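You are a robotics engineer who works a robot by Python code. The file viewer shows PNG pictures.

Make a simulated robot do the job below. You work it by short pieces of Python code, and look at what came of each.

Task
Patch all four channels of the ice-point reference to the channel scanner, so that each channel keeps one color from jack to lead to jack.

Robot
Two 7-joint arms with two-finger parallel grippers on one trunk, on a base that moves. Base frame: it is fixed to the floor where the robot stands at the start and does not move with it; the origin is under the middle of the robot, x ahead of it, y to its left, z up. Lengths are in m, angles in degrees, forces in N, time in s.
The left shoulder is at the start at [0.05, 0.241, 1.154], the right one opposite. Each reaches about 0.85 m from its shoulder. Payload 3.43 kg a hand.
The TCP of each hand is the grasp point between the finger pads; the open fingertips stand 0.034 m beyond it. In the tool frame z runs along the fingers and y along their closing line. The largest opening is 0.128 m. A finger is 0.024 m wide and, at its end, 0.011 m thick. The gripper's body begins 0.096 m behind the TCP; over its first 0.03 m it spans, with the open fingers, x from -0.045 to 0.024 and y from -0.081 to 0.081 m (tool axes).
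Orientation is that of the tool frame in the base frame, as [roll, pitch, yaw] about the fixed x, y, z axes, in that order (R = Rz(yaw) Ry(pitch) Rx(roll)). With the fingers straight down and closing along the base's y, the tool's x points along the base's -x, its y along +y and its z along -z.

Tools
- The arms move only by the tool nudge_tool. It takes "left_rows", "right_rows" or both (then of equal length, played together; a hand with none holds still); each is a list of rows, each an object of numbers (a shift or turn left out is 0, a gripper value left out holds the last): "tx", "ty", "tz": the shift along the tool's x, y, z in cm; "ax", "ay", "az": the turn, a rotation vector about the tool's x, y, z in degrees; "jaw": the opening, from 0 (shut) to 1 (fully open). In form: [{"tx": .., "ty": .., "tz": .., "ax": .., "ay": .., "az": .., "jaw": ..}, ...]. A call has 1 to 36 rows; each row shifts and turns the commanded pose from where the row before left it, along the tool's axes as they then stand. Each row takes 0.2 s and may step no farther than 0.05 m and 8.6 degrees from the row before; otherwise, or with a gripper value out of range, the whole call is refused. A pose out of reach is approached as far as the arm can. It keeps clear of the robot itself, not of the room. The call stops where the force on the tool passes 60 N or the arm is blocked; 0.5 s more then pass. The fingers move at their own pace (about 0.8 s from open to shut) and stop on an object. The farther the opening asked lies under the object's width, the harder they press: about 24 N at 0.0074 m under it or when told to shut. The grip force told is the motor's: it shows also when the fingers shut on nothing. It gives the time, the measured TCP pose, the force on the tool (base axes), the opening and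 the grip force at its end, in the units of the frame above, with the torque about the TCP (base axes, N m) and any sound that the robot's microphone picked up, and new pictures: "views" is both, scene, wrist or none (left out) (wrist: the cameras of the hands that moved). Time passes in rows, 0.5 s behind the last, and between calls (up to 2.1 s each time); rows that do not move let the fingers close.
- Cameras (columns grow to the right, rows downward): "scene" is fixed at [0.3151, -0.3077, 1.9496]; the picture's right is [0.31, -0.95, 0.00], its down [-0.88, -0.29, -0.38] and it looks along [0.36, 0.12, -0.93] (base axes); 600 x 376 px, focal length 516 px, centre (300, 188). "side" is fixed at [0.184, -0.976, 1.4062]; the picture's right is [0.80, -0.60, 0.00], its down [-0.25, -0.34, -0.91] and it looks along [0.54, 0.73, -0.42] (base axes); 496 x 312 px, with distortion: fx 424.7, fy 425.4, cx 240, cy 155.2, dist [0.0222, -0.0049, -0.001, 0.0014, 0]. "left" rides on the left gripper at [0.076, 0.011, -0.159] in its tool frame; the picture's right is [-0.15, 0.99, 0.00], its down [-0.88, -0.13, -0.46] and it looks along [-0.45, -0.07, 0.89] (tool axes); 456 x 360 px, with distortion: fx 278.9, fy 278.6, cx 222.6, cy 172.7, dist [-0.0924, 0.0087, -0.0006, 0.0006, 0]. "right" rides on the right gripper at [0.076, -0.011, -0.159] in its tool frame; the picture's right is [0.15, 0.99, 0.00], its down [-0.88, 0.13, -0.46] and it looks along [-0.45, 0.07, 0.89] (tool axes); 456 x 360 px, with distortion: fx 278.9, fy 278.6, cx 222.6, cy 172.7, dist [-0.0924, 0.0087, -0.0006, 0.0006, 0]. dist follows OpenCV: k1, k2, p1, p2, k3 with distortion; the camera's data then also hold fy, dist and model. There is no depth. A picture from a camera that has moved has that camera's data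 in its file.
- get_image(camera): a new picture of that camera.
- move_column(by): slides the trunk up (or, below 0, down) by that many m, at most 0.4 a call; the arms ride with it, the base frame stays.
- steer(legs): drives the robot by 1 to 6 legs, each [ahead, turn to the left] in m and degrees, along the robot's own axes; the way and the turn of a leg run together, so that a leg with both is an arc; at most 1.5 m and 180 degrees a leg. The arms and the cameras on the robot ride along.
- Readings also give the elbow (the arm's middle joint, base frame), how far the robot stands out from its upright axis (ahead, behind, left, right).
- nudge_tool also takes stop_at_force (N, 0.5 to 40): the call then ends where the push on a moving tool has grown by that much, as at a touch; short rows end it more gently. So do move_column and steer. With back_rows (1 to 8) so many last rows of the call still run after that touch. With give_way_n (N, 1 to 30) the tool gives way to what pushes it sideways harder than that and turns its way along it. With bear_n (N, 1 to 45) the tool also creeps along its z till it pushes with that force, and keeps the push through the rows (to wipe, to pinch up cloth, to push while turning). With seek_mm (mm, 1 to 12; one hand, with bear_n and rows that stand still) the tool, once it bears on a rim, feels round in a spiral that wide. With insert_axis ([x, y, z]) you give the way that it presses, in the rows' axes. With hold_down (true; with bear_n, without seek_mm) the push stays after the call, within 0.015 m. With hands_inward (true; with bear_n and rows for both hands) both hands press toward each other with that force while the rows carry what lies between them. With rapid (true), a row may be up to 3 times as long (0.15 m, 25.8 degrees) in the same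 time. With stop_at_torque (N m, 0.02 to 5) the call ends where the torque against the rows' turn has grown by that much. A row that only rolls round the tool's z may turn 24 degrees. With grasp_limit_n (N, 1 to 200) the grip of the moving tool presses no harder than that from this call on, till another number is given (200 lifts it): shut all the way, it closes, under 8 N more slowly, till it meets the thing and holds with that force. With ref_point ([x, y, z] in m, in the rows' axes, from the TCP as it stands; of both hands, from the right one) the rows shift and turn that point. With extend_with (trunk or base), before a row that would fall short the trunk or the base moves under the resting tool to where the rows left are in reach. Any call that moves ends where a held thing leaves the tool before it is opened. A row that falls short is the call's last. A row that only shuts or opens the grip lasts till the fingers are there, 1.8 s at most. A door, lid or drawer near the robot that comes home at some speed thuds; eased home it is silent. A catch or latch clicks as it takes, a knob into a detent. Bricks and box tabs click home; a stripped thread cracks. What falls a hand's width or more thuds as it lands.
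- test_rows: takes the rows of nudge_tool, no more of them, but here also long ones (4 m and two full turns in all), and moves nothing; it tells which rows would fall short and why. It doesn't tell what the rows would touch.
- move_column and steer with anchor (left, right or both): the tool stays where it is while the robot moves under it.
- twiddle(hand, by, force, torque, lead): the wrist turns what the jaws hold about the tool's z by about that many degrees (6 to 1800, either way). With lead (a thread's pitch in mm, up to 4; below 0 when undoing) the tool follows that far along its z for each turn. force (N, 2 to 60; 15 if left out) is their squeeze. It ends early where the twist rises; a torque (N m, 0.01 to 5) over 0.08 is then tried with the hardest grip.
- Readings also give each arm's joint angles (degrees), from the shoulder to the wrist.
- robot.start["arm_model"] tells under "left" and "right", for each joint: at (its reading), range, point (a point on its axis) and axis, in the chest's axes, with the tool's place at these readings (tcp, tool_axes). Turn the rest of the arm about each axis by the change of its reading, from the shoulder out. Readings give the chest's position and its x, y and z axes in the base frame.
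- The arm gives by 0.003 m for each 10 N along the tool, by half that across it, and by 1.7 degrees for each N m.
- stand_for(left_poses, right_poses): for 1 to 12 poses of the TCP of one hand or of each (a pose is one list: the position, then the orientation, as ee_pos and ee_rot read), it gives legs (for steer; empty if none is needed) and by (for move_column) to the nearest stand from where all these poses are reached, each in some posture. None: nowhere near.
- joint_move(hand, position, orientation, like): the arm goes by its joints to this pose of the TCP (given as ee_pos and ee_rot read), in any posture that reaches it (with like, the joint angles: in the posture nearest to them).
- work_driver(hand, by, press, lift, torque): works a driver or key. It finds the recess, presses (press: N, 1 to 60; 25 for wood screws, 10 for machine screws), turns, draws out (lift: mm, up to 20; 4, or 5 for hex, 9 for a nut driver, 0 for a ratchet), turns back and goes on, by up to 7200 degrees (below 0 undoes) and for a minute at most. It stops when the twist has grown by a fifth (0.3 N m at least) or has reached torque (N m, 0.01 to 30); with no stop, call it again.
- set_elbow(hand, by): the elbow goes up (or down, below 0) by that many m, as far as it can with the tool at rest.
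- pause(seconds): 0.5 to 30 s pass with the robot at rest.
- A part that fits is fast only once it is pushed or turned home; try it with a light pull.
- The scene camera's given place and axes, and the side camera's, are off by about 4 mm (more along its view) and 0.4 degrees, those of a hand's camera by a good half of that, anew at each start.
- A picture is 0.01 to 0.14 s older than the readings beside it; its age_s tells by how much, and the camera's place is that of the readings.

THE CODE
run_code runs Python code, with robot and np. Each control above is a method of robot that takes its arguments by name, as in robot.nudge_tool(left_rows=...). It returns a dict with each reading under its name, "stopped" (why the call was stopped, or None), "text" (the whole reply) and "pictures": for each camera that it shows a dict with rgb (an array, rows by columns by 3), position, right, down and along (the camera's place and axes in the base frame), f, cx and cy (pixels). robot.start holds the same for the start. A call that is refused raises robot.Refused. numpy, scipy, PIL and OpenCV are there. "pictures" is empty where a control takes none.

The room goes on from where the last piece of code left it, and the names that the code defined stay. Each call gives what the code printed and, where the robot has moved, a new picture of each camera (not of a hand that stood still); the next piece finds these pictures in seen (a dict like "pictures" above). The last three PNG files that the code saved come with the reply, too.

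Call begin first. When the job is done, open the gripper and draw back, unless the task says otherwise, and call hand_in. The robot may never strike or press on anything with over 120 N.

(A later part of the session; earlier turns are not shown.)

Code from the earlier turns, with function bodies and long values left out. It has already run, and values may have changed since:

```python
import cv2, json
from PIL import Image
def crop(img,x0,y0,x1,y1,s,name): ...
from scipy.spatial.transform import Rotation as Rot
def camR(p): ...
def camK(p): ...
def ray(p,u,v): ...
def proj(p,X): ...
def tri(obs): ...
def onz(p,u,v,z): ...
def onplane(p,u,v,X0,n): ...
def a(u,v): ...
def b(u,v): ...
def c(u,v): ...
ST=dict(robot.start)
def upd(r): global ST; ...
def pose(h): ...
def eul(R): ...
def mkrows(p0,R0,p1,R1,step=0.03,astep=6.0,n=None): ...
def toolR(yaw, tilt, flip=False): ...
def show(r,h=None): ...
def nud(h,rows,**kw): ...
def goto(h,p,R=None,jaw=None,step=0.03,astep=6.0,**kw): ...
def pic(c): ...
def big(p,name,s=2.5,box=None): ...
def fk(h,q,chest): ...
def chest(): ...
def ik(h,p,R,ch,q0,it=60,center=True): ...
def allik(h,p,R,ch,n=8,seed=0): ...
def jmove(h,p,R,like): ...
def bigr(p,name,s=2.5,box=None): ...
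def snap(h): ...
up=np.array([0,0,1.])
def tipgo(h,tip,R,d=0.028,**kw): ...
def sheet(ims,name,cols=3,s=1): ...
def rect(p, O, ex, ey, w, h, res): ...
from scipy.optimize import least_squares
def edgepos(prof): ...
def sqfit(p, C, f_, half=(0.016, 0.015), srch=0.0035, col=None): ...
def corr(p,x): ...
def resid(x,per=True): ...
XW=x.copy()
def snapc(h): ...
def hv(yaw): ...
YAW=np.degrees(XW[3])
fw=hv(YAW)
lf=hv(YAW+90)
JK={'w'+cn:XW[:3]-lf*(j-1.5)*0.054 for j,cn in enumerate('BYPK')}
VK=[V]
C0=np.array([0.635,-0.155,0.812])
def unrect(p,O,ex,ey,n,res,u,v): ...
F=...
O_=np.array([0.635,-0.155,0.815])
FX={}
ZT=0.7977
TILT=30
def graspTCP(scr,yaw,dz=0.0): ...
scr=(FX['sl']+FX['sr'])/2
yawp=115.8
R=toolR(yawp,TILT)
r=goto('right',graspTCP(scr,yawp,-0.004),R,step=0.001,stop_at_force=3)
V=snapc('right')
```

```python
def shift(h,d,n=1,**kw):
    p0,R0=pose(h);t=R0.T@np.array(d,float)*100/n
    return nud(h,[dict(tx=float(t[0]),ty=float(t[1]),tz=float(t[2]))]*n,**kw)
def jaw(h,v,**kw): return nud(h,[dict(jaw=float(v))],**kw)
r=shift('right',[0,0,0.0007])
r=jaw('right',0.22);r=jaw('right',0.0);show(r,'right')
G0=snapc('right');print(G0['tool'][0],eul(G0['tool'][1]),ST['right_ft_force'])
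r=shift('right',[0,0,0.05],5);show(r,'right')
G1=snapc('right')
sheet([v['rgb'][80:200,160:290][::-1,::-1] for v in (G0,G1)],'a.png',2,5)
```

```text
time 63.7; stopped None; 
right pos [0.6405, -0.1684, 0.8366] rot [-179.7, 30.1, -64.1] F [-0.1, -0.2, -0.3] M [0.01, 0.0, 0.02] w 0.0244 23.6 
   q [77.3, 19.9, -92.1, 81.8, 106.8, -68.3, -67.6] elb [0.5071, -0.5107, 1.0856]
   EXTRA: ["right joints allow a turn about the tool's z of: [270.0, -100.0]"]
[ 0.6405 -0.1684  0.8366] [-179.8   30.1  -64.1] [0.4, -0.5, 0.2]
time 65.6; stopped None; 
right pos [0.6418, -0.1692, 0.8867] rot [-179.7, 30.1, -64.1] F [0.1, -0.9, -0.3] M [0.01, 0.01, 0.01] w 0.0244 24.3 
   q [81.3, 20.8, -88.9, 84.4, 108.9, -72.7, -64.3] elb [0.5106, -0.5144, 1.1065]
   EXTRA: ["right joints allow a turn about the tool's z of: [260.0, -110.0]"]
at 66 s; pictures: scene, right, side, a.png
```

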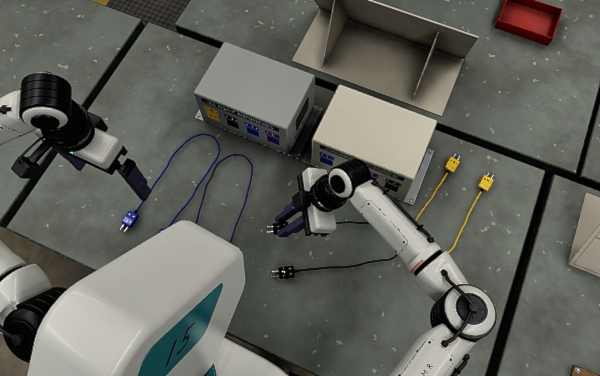

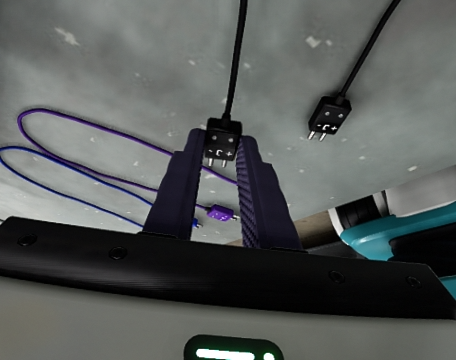

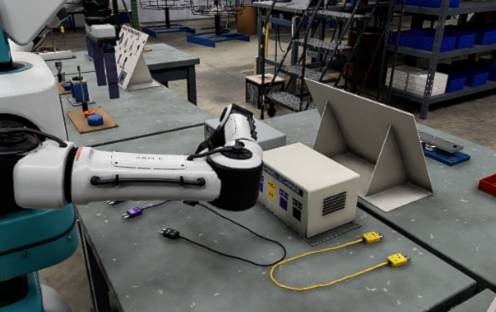

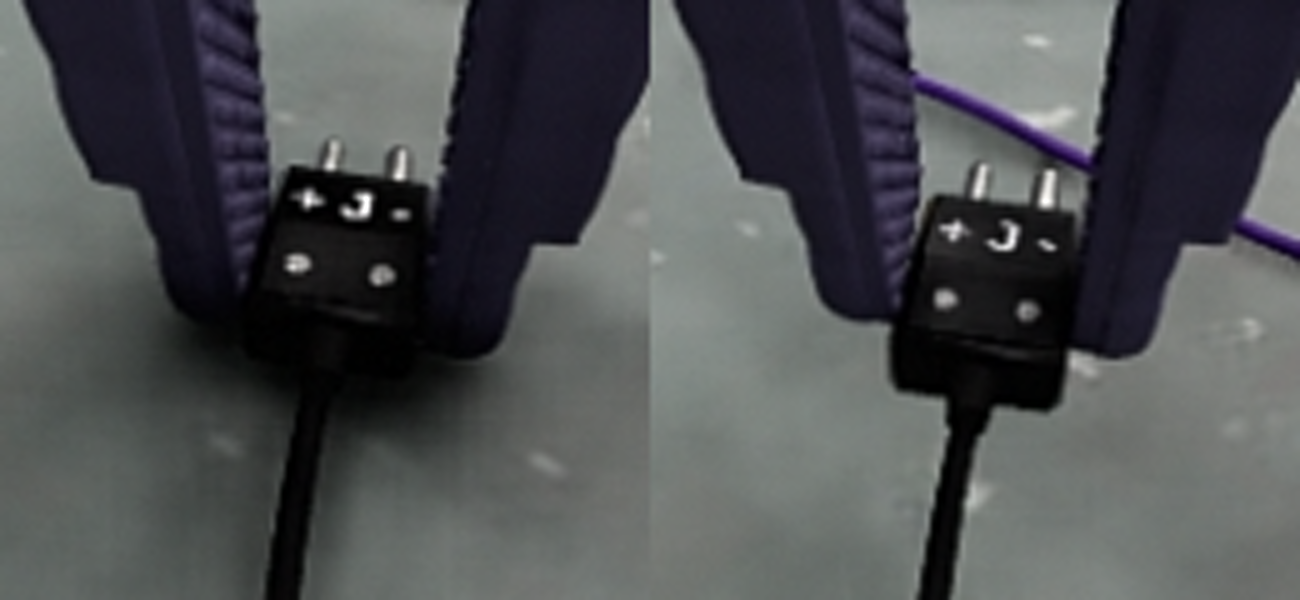

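```python
# plug model: origin = middle of front face on the pin axis; x forward, y left, z up
PM={'sl':[-0.0245,0.006,0.006],'sr':[-0.0245,-0.006,0.006],'plus':[-0.0097,0.0071,0.0063],'minus':[-0.0095,-0.0072,0.0063],'tl':[0.0160,0.00556,0.0003],'tr':[0.0160,-0.00556,0.0003]}
def uvr(box,s,u,v):  # pixel of a bigr picture -> raw pixel
    x0,y0,x1,y1=box;return (x1-1-((u+.5)/s-.5),y1-1-((v+.5)/s-.5))
def plugfit(V,uv,p0,R0,prior=None):
    ks=list(uv)
    def f(x):
        R=R0@Rot.from_rotvec(x[3:]).as_matrix();X=np.array([PM[k] for k in ks])@R.T+p0+x[:3]
        e=((proj(V,X)-np.array([uv[k] for k in ks]))/0.2).ravel()
        return np.r_[e,x[3]/np.radians(1),x[5]/np.radians(1),x[4]/np.radians(15)]
    s=least_squares(f,np.zeros(6),x_scale=0.001);x=s.x
    return p0+x[:3],R0@Rot.from_rotvec(x[3:]).as_matrix(),np.sqrt((s.fun**2).mean())*0.2,np.degrees(x[3:])
bx=(160,80,290,200)
U0=dict(sl=(298,263),sr=(382,274),plus=(308,198),minus=(401,213),tl=(333,141),tr=(402,147))
U1=dict(sl=(945-650,298),sr=(1028-650,309),plus=(954-650,230),minus=(1046-650,244),tl=(983-650,165),tr=(1051-650,171))
for Vv,U in ((G0,U0),(G1,U1)):
    pt,Rt=Vv['tool'];R0=Rot.from_euler('z',yawp,degrees=True).as_matrix()
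    pp,Rp,e,ang=plugfit(Vv,{k:uvr(bx,5,*v) for k,v in U.items()},pt+hv(yawp)*0.033-up*0.032,R0)
    print(pp,R0.T@(pp-pt),e,ang)
im=cv2.resize(G1['rgb'][80:200,160:290][::-1,::-1],None,fx=7,fy=7,interpolation=cv2.INTER_CUBIC);im=np.ascontiguousarray((255*(im/255.)**0.6).astype(np.uint8))
pt,Rt=G1['tool']
for y in (0.0122,-0.0122):
    Q=proj(G1,np.array([[0.012,y,-0.02],[0.012,y,0.034],[-0.012,y,0.034],[-0.012,y,-0.02]])@Rt.T+pt)
    Q=np.c_[(289-Q[:,0]+.5)*7,(199-Q[:,1]+.5)*7].astype(np.int32);cv2.polylines(im,[Q],False,(255,0,0),1)
Image.fromarray(im).save('a.png')
```

```text
[ 0.6279 -0.139   0.8055] [ 0.0319 -0.0015 -0.0311] 0.22177666565026433 [ 0.1486 -0.7746 -0.1421]
[ 0.6279 -0.1398  0.8495] [ 0.0327 -0.0003 -0.0373] 0.18009873693301984 [-0.4706 -2.8218 -0.4942]
at 66 s; pictures: a.png
```

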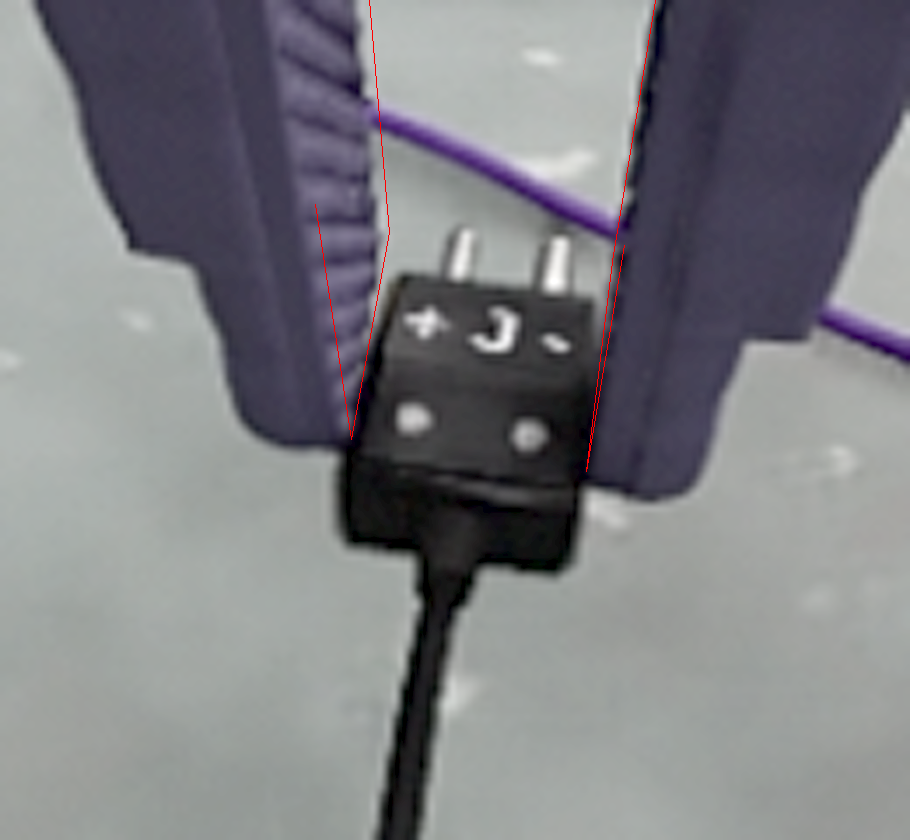

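```python
G2=snapc('right')
upd(robot.pause(seconds=2));G3=snapc('right')
sheet([v['rgb'][80:200,160:290][::-1,::-1] for v in (G1,G3)],'a.png',2,5)
print(ST['right_grip_width'],ST['right_gripper_force'])
sd=pic('side');crop(sd['rgb'],150,130,260,250,8,'b.png')
```

```text
0.0244 23.9
at 69 s; pictures: scene, side, a.png, b.png
```

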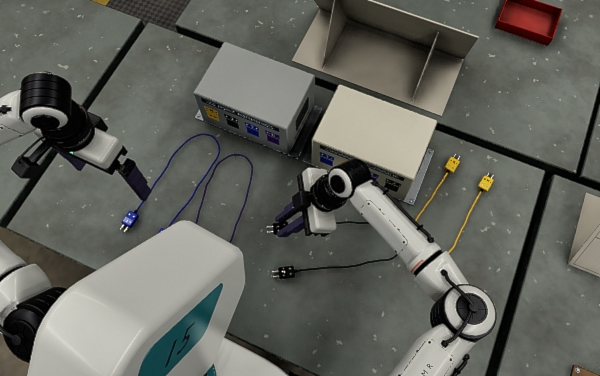

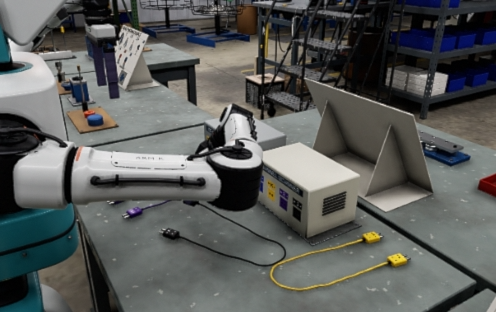

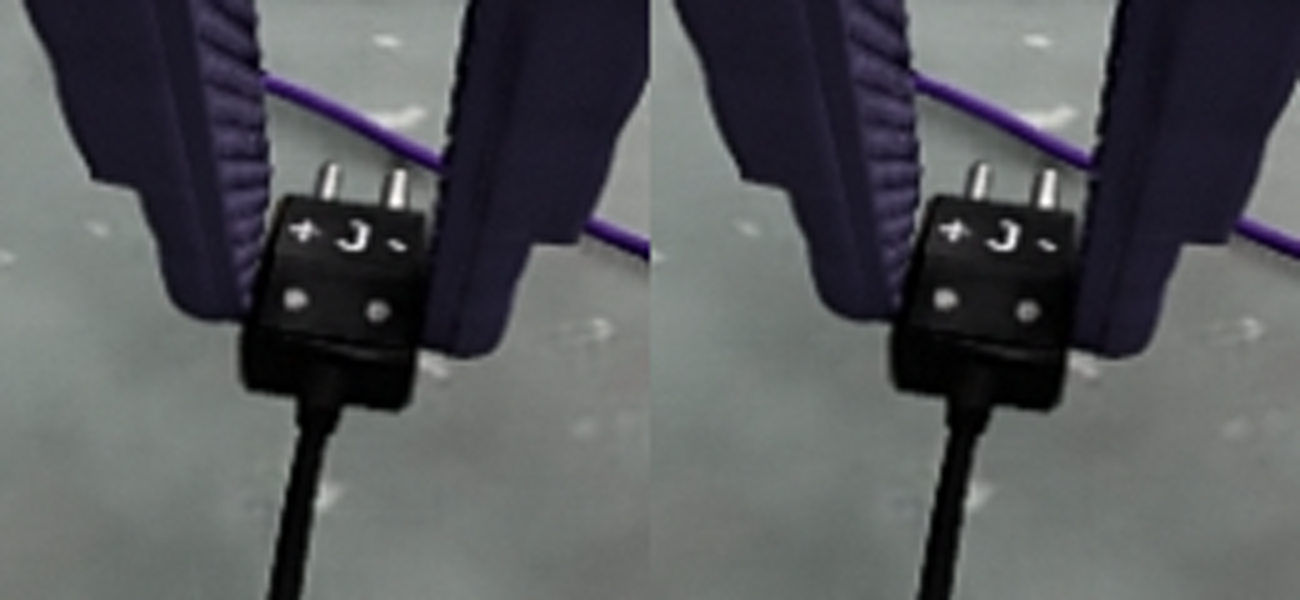

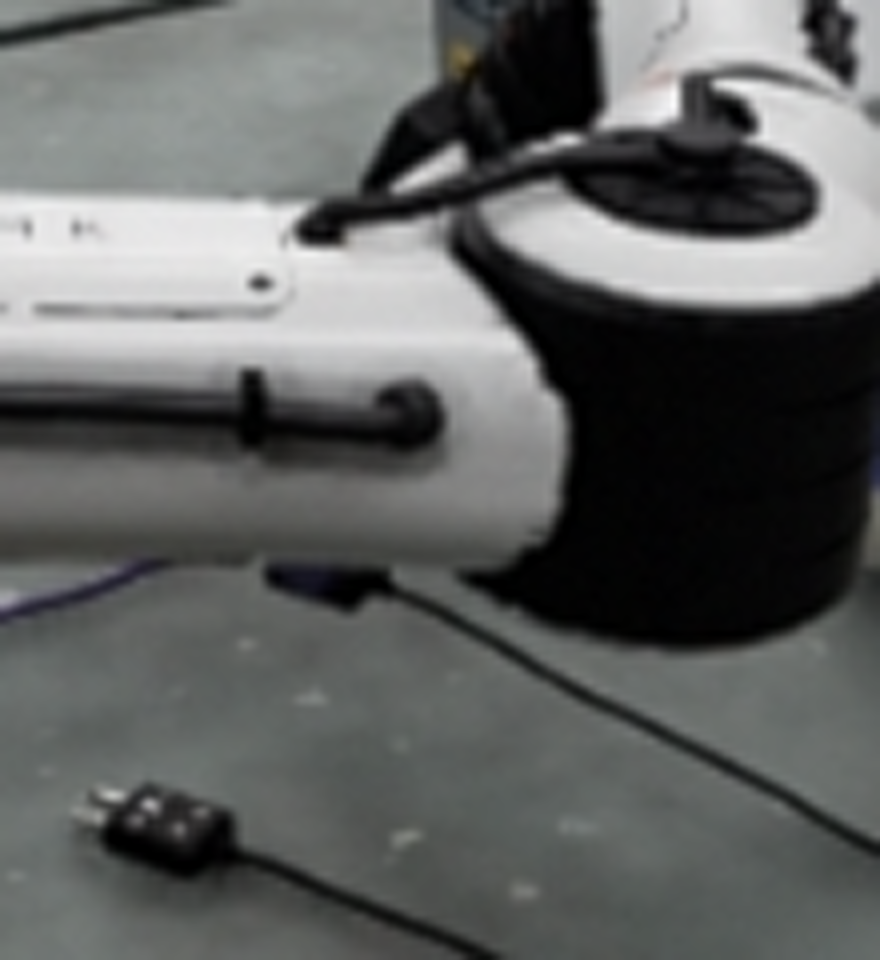

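```python
r=shift('right',[0,0,-0.04],5)
r=shift('right',[0,0,-0.011],11,stop_at_force=4);show(r,'right')
H=[snapc('right')]
r=jaw('right',0.26)
r=shift('right',[0,0,-0.009],9,stop_at_force=3);show(r,'right')
r=shift('right',[0,0,0.0005])
H.append(snapc('right'))
r=jaw('right',0.0);H.append(snapc('right'))
for dz,n in ((0.002,4),(0.004,4),(0.01,5)):
    r=shift('right',[0,0,dz],n);H.append(snapc('right'));print(ST['right_ee_pos'],ST['right_ft_force'],ST['right_grip_width'])
sheet([v['rgb'][90:190,175:275][::-1,::-1] for v in H],'a.png',3,4.5)
```

```text
STOPPED stopped in row 7 (right hand): the force on the tool changed by as much as was asked; the commanded pose now lies on the row's line, as far along as the tool got
time 72.3; stopped stopped in row 7 (right hand): the force on the tool changed by as much as was asked; the commanded pose now lies on the row's line, as far along as the tool got; 
right pos [0.6428, -0.1687, 0.8428] rot [-179.6, 30.1, -64.2] F [0.4, 0.6, 0.6] M [0.01, -0.01, 0.0] w 0.0244 23.3 
   q [77.5, 19.9, -91.2, 81.9, 106.7, -69.3, -67.3] elb [0.5049, -0.5097, 1.0867]
   EXTRA: ["right joints allow a turn about the tool's z of: [260.0, -100.0]", "stopped in row 7 (right hand): the force on the tool changed by as much as was asked; the commanded pose now lies on the row's line, as far along as the tool got"]
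STOPPED stopped in row 9 (right hand): the force on the tool changed by as much as was asked; the commanded pose now lies on the row's line, as far along as the tool got
time 76.2; stopped stopped in row 9 (right hand): the force on the tool changed by as much as was asked; the commanded pose now lies on the row's line, as far along as the tool got; 
right pos [0.6403, -0.1693, 0.8356] rot [-179.8, 30.0, -64.2] F [-0.3, 0.1, -0.4] M [0.0, 0.0, -0.04] w 0.0333 0.1 
   q [76.6, 20.0, -91.3, 81.9, 106.1, -68.8, -67.6] elb [0.5039, -0.5092, 1.0842]
   EXTRA: ["right joints allow a turn about the tool's z of: [270.0, -100.0]", "stopped in row 9 (right hand): the force on the tool changed by as much as was asked; the commanded pose now lies on the row's line, as far along as the tool got"]
[0.6415, -0.1687, 0.8389] [0.7, -0.4, -0.4] 0.0246
[0.6413, -0.169, 0.8411] [0.0, 0.6, -0.2] 0.0246
[0.6422, -0.1681, 0.8542] [0.0, -0.8, -0.4] 0.0246
at 83 s; pictures: scene, right, side, a.png
```

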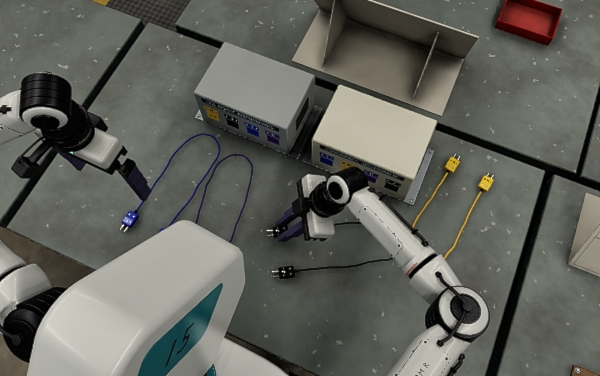

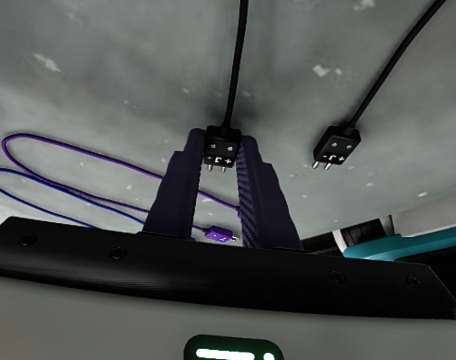

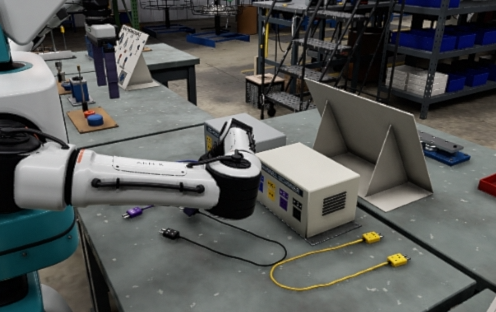

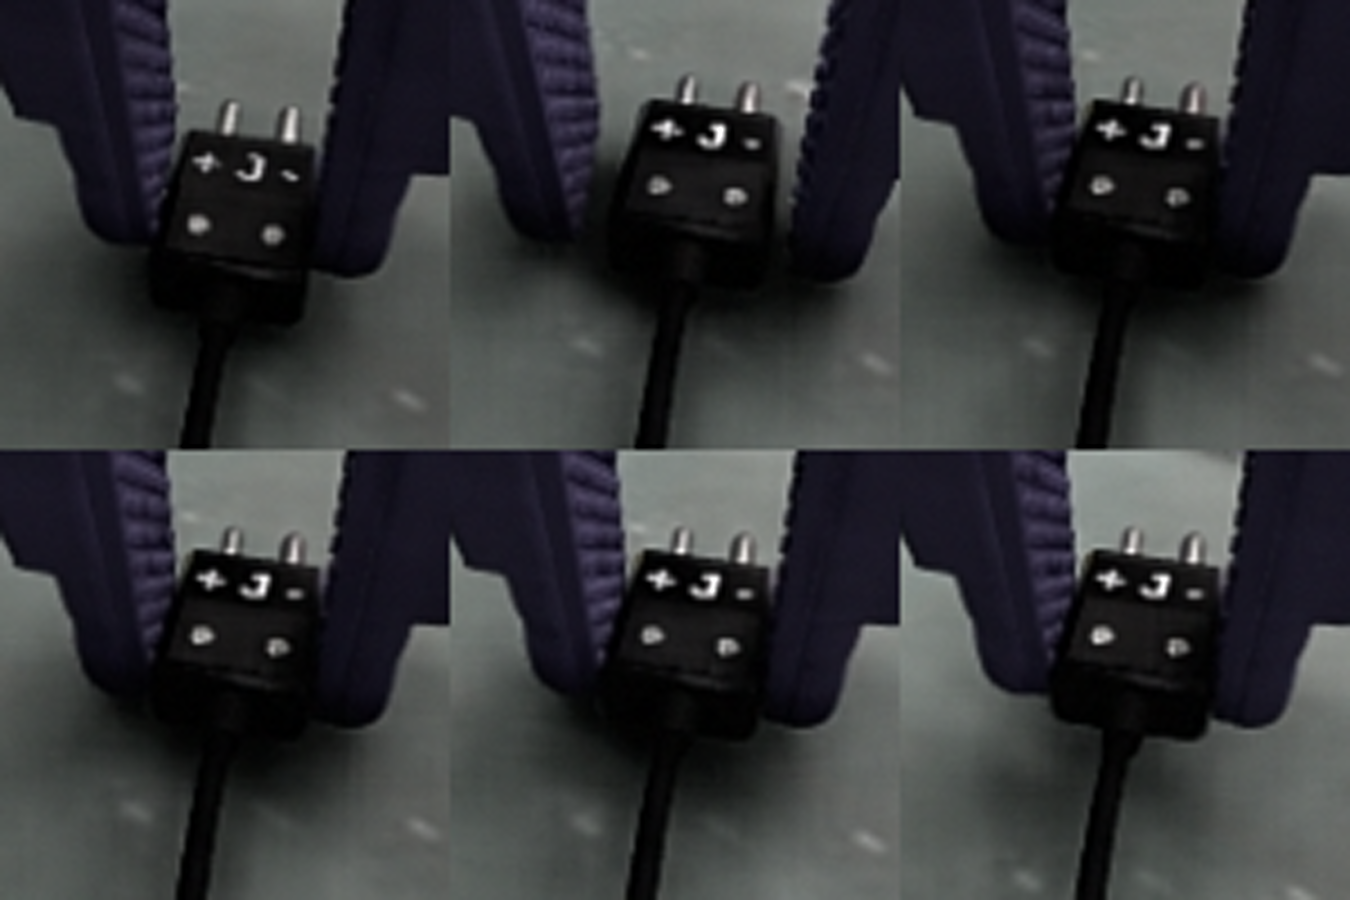

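```python
def smrows(p0,R0,p1,R1,step=0.015,astep=5.0):
    rv=Rot.from_matrix(R0.T@R1).as_rotvec()
    m=max(np.linalg.norm(p1-p0)/step,np.degrees(np.linalg.norm(rv))/astep)
    n=int(np.ceil(m))+4
    w=np.minimum(1,np.minimum(np.arange(1,n+1),np.arange(n,0,-1))/5.0);w=w/w.sum()
    rows=[];R=R0.copy()
    for wi in w:
        t=R.T@(p1-p0)*wi*100;a_=np.degrees(rv*wi)
        rows.append(dict(tx=float(t[0]),ty=float(t[1]),tz=float(t[2]),ax=float(a_[0]),ay=float(a_[1]),az=float(a_[2])))
        R=R@Rot.from_rotvec(rv*wi).as_matrix()
    return rows
def sgo(h,p,R=None,step=0.015,astep=5.0,**kw):
    p0,R0=pose(h);return nud(h,smrows(p0,R0,np.array(p,float),R0 if R is None else R,step,astep),**kw)
def insTCP(j,back,f_=None): 
    f_=fw if f_ is None else f_
    return JK[j]-f_*(0.032+0.016+back)+up*0.031
r=sgo('right',[0.642,-0.175,0.92],step=0.01)
r=sgo('right',[0.66,-0.27,0.93],toolR(45,30));show(r,'right')
r=sgo('right',insTCP('wK',0.03)+up*0.01,toolR(YAW,30));show(r,'right')
V=snapc('right');bigr(V,'a.png',5,(140,80,310,220))
```

```text
time 89.6; stopped None; 
right pos [0.6628, -0.2709, 0.9311] rot [179.9, 30.0, -135.1] F [-0.5, 0.1, 0.1] M [0.0, 0.02, -0.02] w 0.0246 23.6 
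   q [91.1, 44.7, -94.2, 117.4, 77.5, -58.7, 23.8] elb [0.4351, -0.6168, 1.1546]
   EXTRA: ["right joints allow a turn about the tool's z of: [150.0, -200.0]"]
time 92.9; stopped None; 
right pos [0.7243, -0.354, 0.894] rot [179.9, 30.1, 174.1] F [-0.4, -0.1, -0.8] M [0.01, 0.01, 0.0] w 0.0246 24.2 
   q [87.2, 39.9, -96.6, 110.1, 55.9, -73.2, 75.1] elb [0.4548, -0.5964, 1.1381]
   EXTRA: ["right joints allow a turn about the tool's z of: [170.0, -270.0]"]
at 93 s; pictures: scene, right, side, a.png
```

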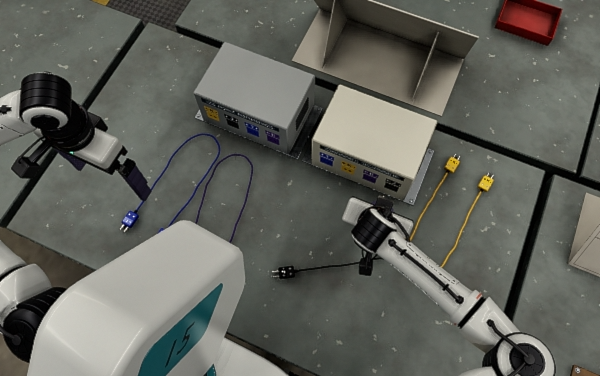

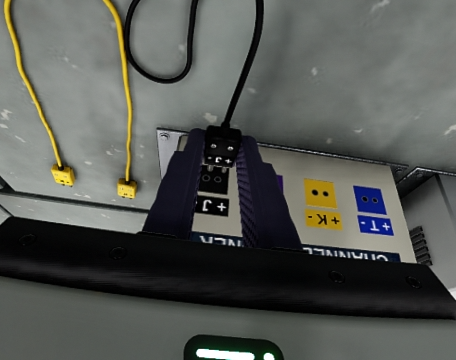

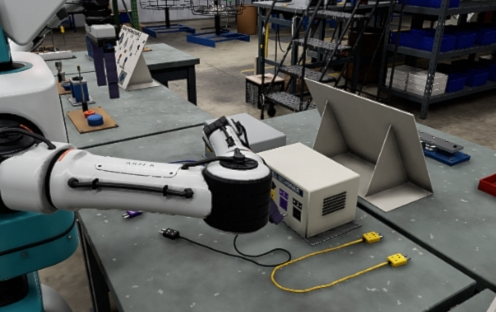

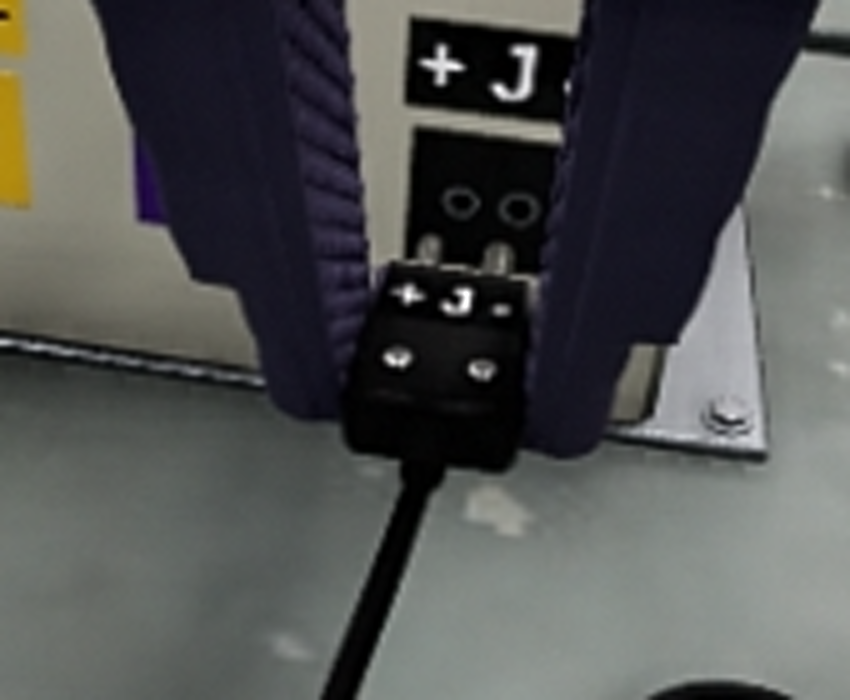

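```python
from scipy.ndimage import map_coordinates, gaussian_filter
BOX={'w':dict(O=XW[:3].copy(),order='BYPK'),'g':dict(O=XW[:3]+lf*0.299,order='YKBP')}
for bk,Bx in BOX.items():
    for j,cn in enumerate(Bx['order']): JK[bk+cn]=Bx['O']-lf*(j-1.5)*0.054
PLUGGED=set()
def hullmask(M,V,X):
    Q=proj(V,X);cv2.fillConvexPoly(M,cv2.convexHull(np.round(Q).astype(np.int32)),1)
def occl(V,h,w):
    M=np.zeros(V['rgb'].shape[:2],np.uint8);pt,Rt=V['tool']
    for s in (1,-1):
        X=[[x,s*(w/2+y),z] for x in (-0.013,0.014) for (y,z) in ((-0.001,0.036),(0.012,0.036),(0.022,0.0),(0.03,-0.09),(-0.001,-0.09))]
        hullmask(M,V,np.array(X)@Rt.T+pt)
    if w<0.03 and w>0.02:
        X=[[x,y,z] for y in (-0.013,0.013) for (x,z) in ((0.022,0.03),(0.012,0.012),(-0.03,0.05),(-0.022,0.06))]
        hullmask(M,V,np.array(X)@Rt.T+pt)
    for k in PLUGGED:
        hullmask(M,V,np.array([JK[k]-fw*a_+lf*b_+up*c_ for a_ in (0,0.05) for b_ in (-0.014,0.014) for c_ in (-0.008,0.008)]))
    poly=[[0,205],[228,232],[456,258],[456,360],[0,360]] if h=='right' else [[0,258],[228,232],[456,205],[456,360],[0,360]]
    cv2.fillPoly(M,[np.array(poly,np.int32)],1)
    return cv2.dilate(M,np.ones((7,7),np.uint8))
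def edgemodel(bk):
    E=[]
    for j,cn in enumerate(BOX[bk]['order']):
        C=JK[bk+cn]
        for cz,hw,hh in ((0,0.016,0.015),(0.028,0.018,0.009)):
            for s in (1,-1):
                for t in np.arange(-hh+0.003,hh-0.0029,0.002): E.append((C+up*(cz+t)+lf*s*hw,lf*s,cn))
                if (cz==0 and s==-1) or (cz>0 and s==1):
                    for t in np.arange(-hw+0.003,hw-0.0029,0.002): E.append((C+up*(cz+s*hh)+lf*t,up*s,cn))
    return E
def facefit(V,h,bks,w=None,first=4.0,dbg=None,sig=(0.002,0.5)):
    # gives the camera (corrected) so that the panel model lies on the picture
    w=ST[h+'_grip_width'] if w is None else w
    M=occl(V,h,w);E=sum([edgemodel(b_) for b_ in bks],[]);X=np.array([e[0] for e in E]);N=np.array([e[1] for e in E])
    im=gaussian_filter(V['rgb'].astype(float),(0.5,0.5,0));x=np.zeros(6)
    for it,srch in enumerate((first,2.5,1.5)):
        C=corr(V,x);Q=proj(C,X);T=np.cross(N,fw);tq=proj(C,X+T*0.001)-Q;n=np.c_[-tq[:,1],tq[:,0]];n/=np.linalg.norm(n,axis=1)[:,None]
        ok=(Q[:,0]>8)&(Q[:,0]<448)&(Q[:,1]>8)&(Q[:,1]<352)
        ok[ok]=M[Q[ok,1].round().astype(int),Q[ok,0].round().astype(int)]==0
        ss=np.arange(-srch-1,srch+1.01,0.1);Pn=Q[:,None,:]+ss[None,:,None]*n[:,None,:]
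        pr=np.stack([map_coordinates(im[...,k],[Pn[...,1],Pn[...,0]],order=3,mode='nearest') for k in range(3)],-1)
        g=np.linalg.norm(np.gradient(pr,axis=1),axis=2)*10;i=np.argmax(g[:,10:-10],1)+10;gm=g[np.arange(len(g)),i]
        wt=np.clip(g-0.5*gm[:,None],0,None)*(np.abs(np.arange(len(ss))[None]-i[:,None])<=18);d=(wt*ss).sum(1)/np.maximum(wt.sum(1),1e-9)
        ok&=(gm>8);Y=Q+d[:,None]*n
        def f(x): return np.r_[((proj(corr(V,x),X[ok])-Y[ok])*n[ok]).sum(1)/0.3,x[:3]/sig[0],x[3:]/np.radians(sig[1])]
        s=least_squares(f,x,x_scale=0.001,loss='soft_l1');x=s.x
    C=corr(V,x);C['fit']=(int(ok.sum()),float(np.median(np.abs(s.fun[:-6]))*0.3),x)
    if dbg:
        o=np.ascontiguousarray(cv2.resize(V['rgb'],None,fx=3,fy=3,interpolation=cv2.INTER_CUBIC))
        for q_,k in zip(proj(C,X),ok):
            if k: cv2.circle(o,tuple(np.round((q_+.5)*3-.5).astype(int)),1,(255,0,0),-1)
        Image.fromarray(o[::-1,::-1]).save(dbg)
    return C
C=facefit(V,'right','w',dbg='a.png');print(C['fit'],C['position']-V['position'])
bx=(140,80,310,220)
U={k:uvr(bx,5,*v) for k,v in dict(sl=(398,357),sr=(482,369),plus=(408,294),minus=(501,308),tl=(432,236),tr=(501,245)).items()}
R0=Rot.from_euler('z',YAW,degrees=True).as_matrix()
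pp,Rp,e,ang=plugfit(C,U,V['tool'][0]+fw*0.032-up*0.031,R0)
print('plug rel jack',R0.T@(pp-JK['wK'])*1000,e,ang,'rel tcp',R0.T@(pp-V['tool'][0]))
for nm,uv in (('hl',(461,203)),('hr',(519,210))): print(nm,R0.T@(onplane(C,*uvr(bx,5,*uv),JK['wK'],fw)-JK['wK'])*1000)
print(eul(camR(C)@camR(V).T@V['tool'][1]))
```

```text
(142, 0.09353599011777418, array([-0.0006,  0.0018,  0.0003,  0.0079,  0.0014, -0.0021])) [ 0.0012 -0.0005  0.0014]
plug rel jack [-45.8757   1.7762  10.88  ] 0.19126839702759182 [ 0.8965 -0.0647  0.6825] rel tcp [ 0.0337  0.0007 -0.0297]
hl [-0.      5.6985 -0.263 ]
hr [ 0.     -5.3863 -0.075 ]
[-179.9638   29.6511  174.3676]
at 93 s; pictures: a.png
```

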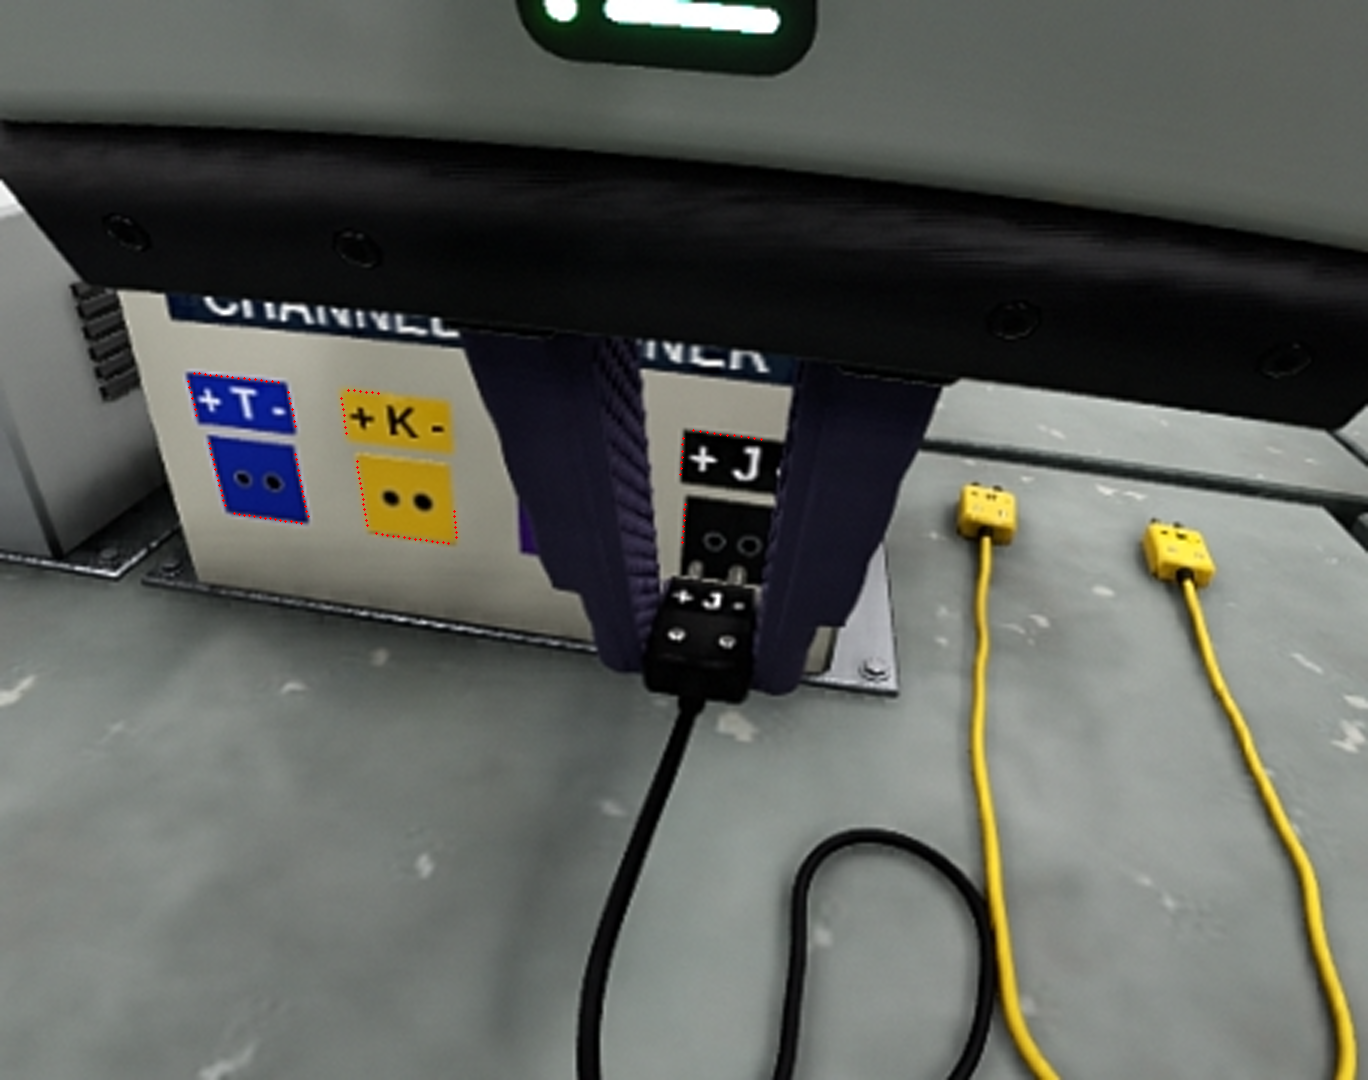

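```python
RJ=Rot.from_euler('z',YAW,degrees=True).as_matrix()
HOLD={}
def sethold(h,C,pp,Rp): HOLD[h]=(camR(C).T@(pp-C['position']),camR(C).T@Rp)
def rel(h,j,dbg=None,bks=None):
    V=snapc(h);C=facefit(V,h,bks or j[0],dbg=dbg)
    pp=C['position']+camR(C)@HOLD[h][0];Rp=camR(C)@HOLD[h][1]
    d=RJ.T@(pp-JK[j]);a_=Rot.from_matrix(RJ.T@Rp).as_rotvec(degrees=True)
    print(j,'rel mm',(d*1000).round(2),'ang',a_.round(2),'n',C['fit'][0],'res',round(C['fit'][1],2),'F',(RJ.T@ST[h+'_ft_force']).round(1),'tcp',ST[h+'_ee_pos'])
    return d,a_,C
def correct(h,d,a_,goal,rot=True,step=0.004):
    p0,R0=pose(h);dR=RJ@Rot.from_rotvec(-a_*(1 if rot else 0),degrees=True).as_matrix()@RJ.T
    arm=fw*0.033-up*0.031
    p1=p0+RJ@(np.array(goal)-d)+arm-dR@arm
    return sgo(h,p1,dR@R0,step=step)
def overlay(C,h,j,name,s=8,box=(175,100,275,200)):
    x0,y0,x1,y1=box;o=cv2.resize(C['rgb'][y0:y1,x0:x1][::-1,::-1],None,fx=s,fy=s,interpolation=cv2.INTER_CUBIC);o=np.ascontiguousarray((255*(o/255.)**0.7).astype(np.uint8))
    def px(X):
        Q=proj(C,X);return np.c_[(x1-1-Q[:,0]+.5)*s-.5,(y1-1-Q[:,1]+.5)*s-.5].round().astype(np.int32)
    o2=o.copy()
    if h in HOLD:
        pp=C['position']+camR(C)@HOLD[h][0];Rp=camR(C)@HOLD[h][1]
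        for q_ in px(np.array(list(PM.values()))@Rp.T+pp): cv2.circle(o2,tuple(q_),2,(255,0,0),-1)
        cv2.polylines(o2,[px(np.array([[0,.0127,.0063],[0,-.0127,.0063],[-.0348,-.0127,.0063],[-.0348,.0127,.0063]])@Rp.T+pp)],True,(255,0,0),1)
    for sy in (1,-1):
        t=np.linspace(0,2*np.pi,24);cv2.polylines(o2,[px(JK[j]+lf*sy*0.00556+0.0028*(np.cos(t)[:,None]*lf+np.sin(t)[:,None]*up))],True,(0,255,0),1)
    Image.fromarray(np.hstack([o,o2])).save(name)
sethold('right',C,pp,Rp)
d,a_,C=rel('right','wK')
correct('right',d,a_*np.array([0.7,0,0.7]),[-0.022,0,0])
d,a_,C=rel('right','wK')
correct('right',d,a_,[-0.019,0,0],rot=False)
d,a_,C=rel('right','wK');overlay(C,'right','wK','a.png',7)
```

```text
wK rel mm [-45.86   1.81  10.89] ang [ 0.9  -0.08  0.7 ] n 142 res 0.09 F [-1.  -1.3  0.3] tcp [0.7241, -0.3539, 0.894]
wK rel mm [-21.8    0.48  -0.05] ang [0.25 0.17 0.16] n 143 res 0.08 F [-0.1  0.3  0.2] tcp [0.7495, -0.3564, 0.8847]
wK rel mm [-19.32  -0.48  -0.47] ang [0.28 0.28 0.2 ] n 143 res 0.09 F [ 0.3  0.3 -0.9] tcp [0.751, -0.3586, 0.883]
at 99 s; pictures: scene, right, side, a.png
```

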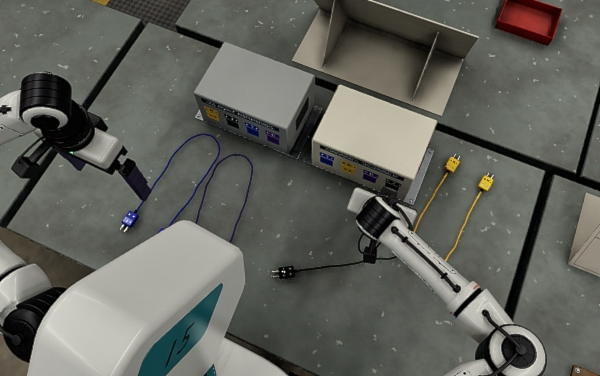

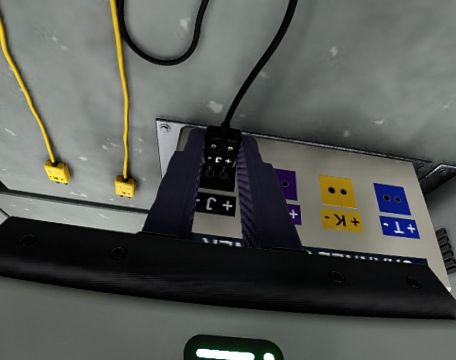

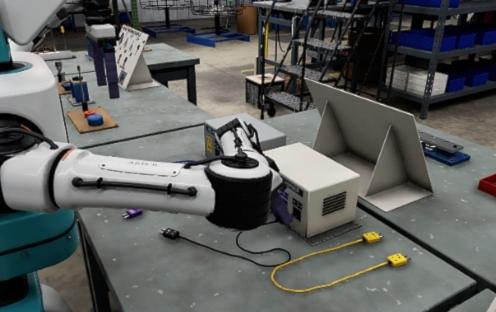

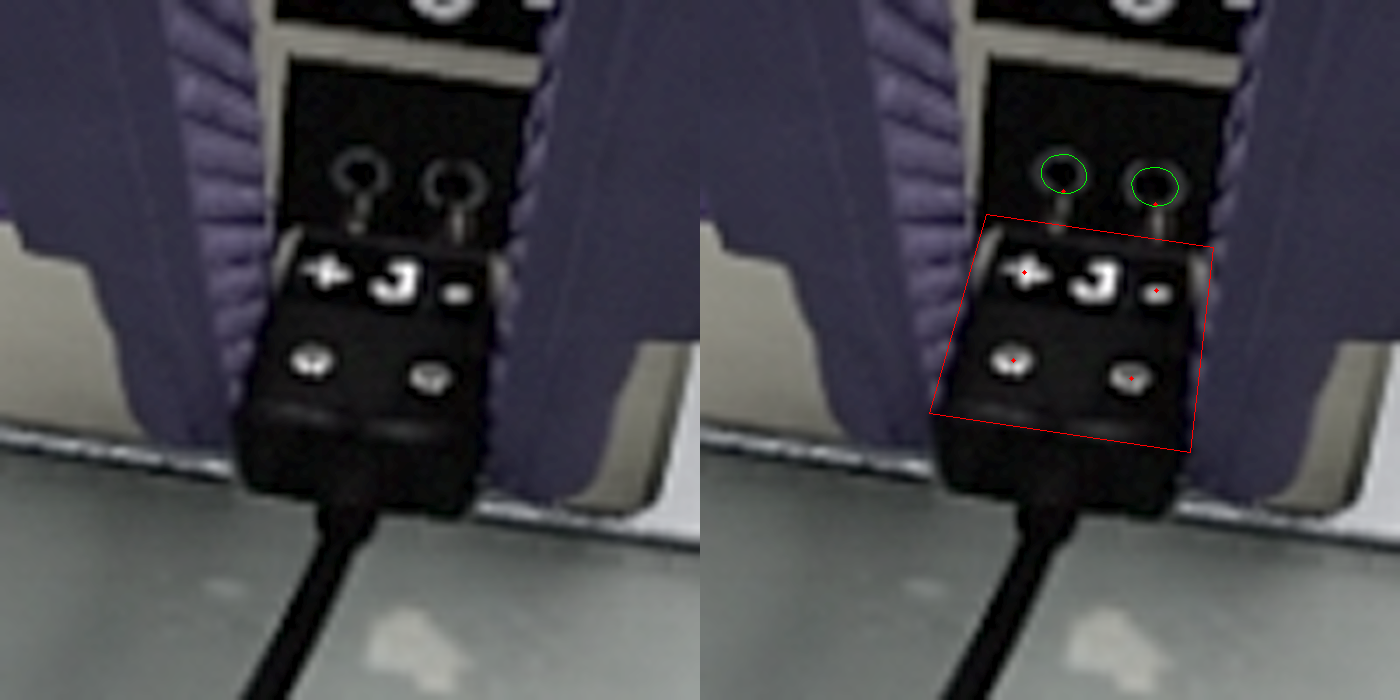

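```python
r=shift('right',lf*0.0003+up*0.0003)
r=shift('right',fw*0.010,10,stop_at_force=5);show(r,'right')
d,a_,C=rel('right','wK');overlay(C,'right','wK','a.png',7)
```

```text
time 101.4; stopped None; 
right pos [0.7595, -0.3586, 0.885] rot [-179.2, 30.1, 174.1] F [-3.3, 1.4, -0.8] M [0.03, 0.09, 0.03] w 0.0246 24.0 
   q [85.8, 36.2, -96.2, 100.9, 56.4, -71.0, 70.7] elb [0.4679, -0.5853, 1.1312]
   EXTRA: ["right joints allow a turn about the tool's z of: [170.0, -260.0]"]
wK rel mm [-10.55  -0.12   0.13] ang [0.25 0.08 0.05] n 161 res 0.09 F [-2.9  1.1 -0.5] tcp [0.7595, -0.3586, 0.885]
at 102 s; pictures: scene, right, side, a.png
```

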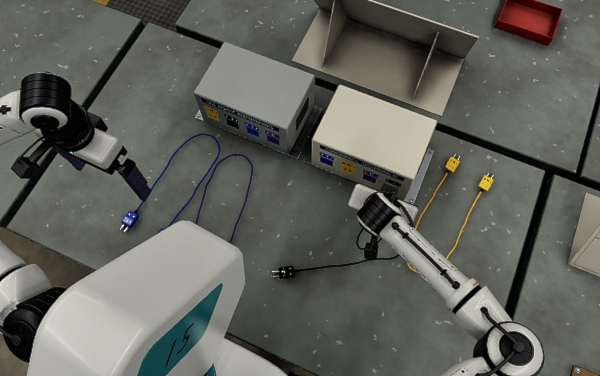

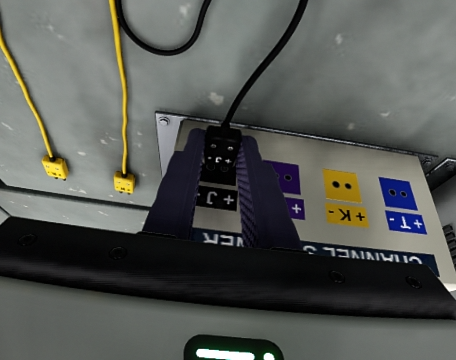

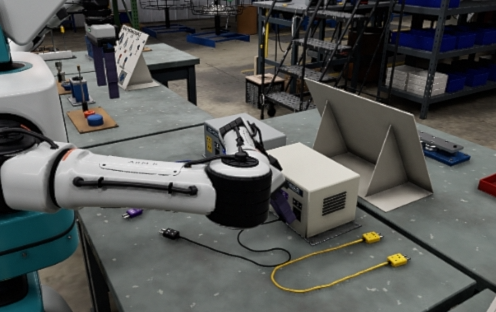

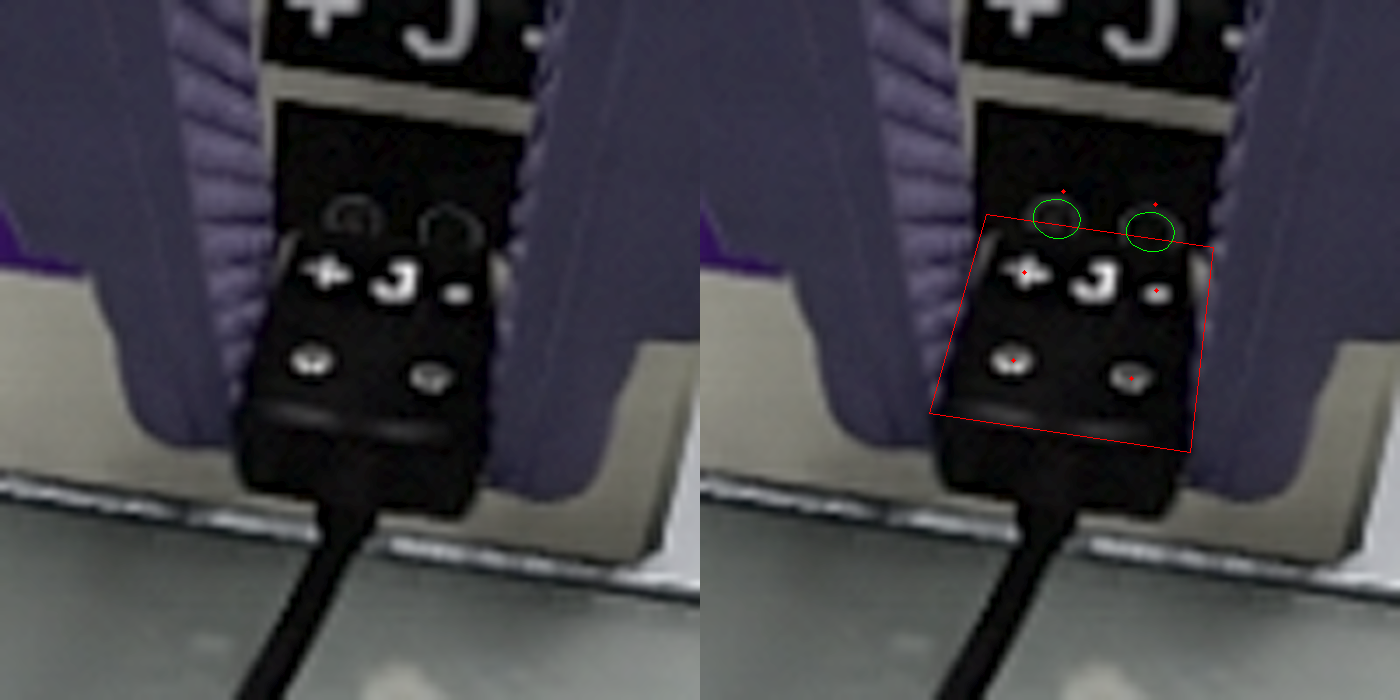

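```python
for i in range(10):
    r=shift('right',fw*0.002,3,stop_at_force=10)
    ex=[l for l in r['text'].split('\n') if 'sound' in l or 'click' in l]
    if ex: print(ex)
    d,a_,C=rel('right','wK')
    if -(RJ.T@ST['right_ft_force'])[0]>14 or d[0]>0.001: break
overlay(C,'right','wK','a.png',7)
```

```text
wK rel mm [-7.64  0.03 -0.04] ang [0.24 0.09 0.04] n 166 res 0.09 F [-3.9  1.2  0.2] tcp [0.7626, -0.36, 0.8839]
wK rel mm [-6.23  0.09  0.  ] ang [ 0.17  0.34 -0.08] n 167 res 0.09 F [-4.8 -0.7 -1. ] tcp [0.7634, -0.3596, 0.8852]
wK rel mm [-5.46  0.1   0.07] ang [ 0.18  0.36 -0.02] n 173 res 0.1 F [-8.1 -0.5  0.5] tcp [0.7647, -0.3601, 0.8853]
wK rel mm [-4.88  0.08  0.05] ang [ 0.15  0.36 -0.03] n 170 res 0.1 F [-8.5 -0.5  0.8] tcp [0.7649, -0.3603, 0.8854]
wK rel mm [-4.4   0.07  0.18] ang [ 0.16  0.68 -0.  ] n 170 res 0.09 F [-10.3  -0.5  -0.3] tcp [0.7654, -0.3601, 0.8838]
wK rel mm [-1.48 -0.13  0.25] ang [0.2  0.41 0.05] n 173 res 0.09 F [-8.6  1.5  0.5] tcp [0.7688, -0.361, 0.8856]
wK rel mm [-0.33 -0.09  0.22] ang [0.18 0.7  0.06] n 173 res 0.1 F [-11.5   2.1  -0.1] tcp [0.7702, -0.3608, 0.8853]
wK rel mm [-0.44 -0.11  0.31] ang [ 0.07  0.77 -0.03] n 172 res 0.1 F [-17.1  -0.2   2.6] tcp [0.7703, -0.3607, 0.8854]
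at 113 s; pictures: scene, right, side, a.png
```

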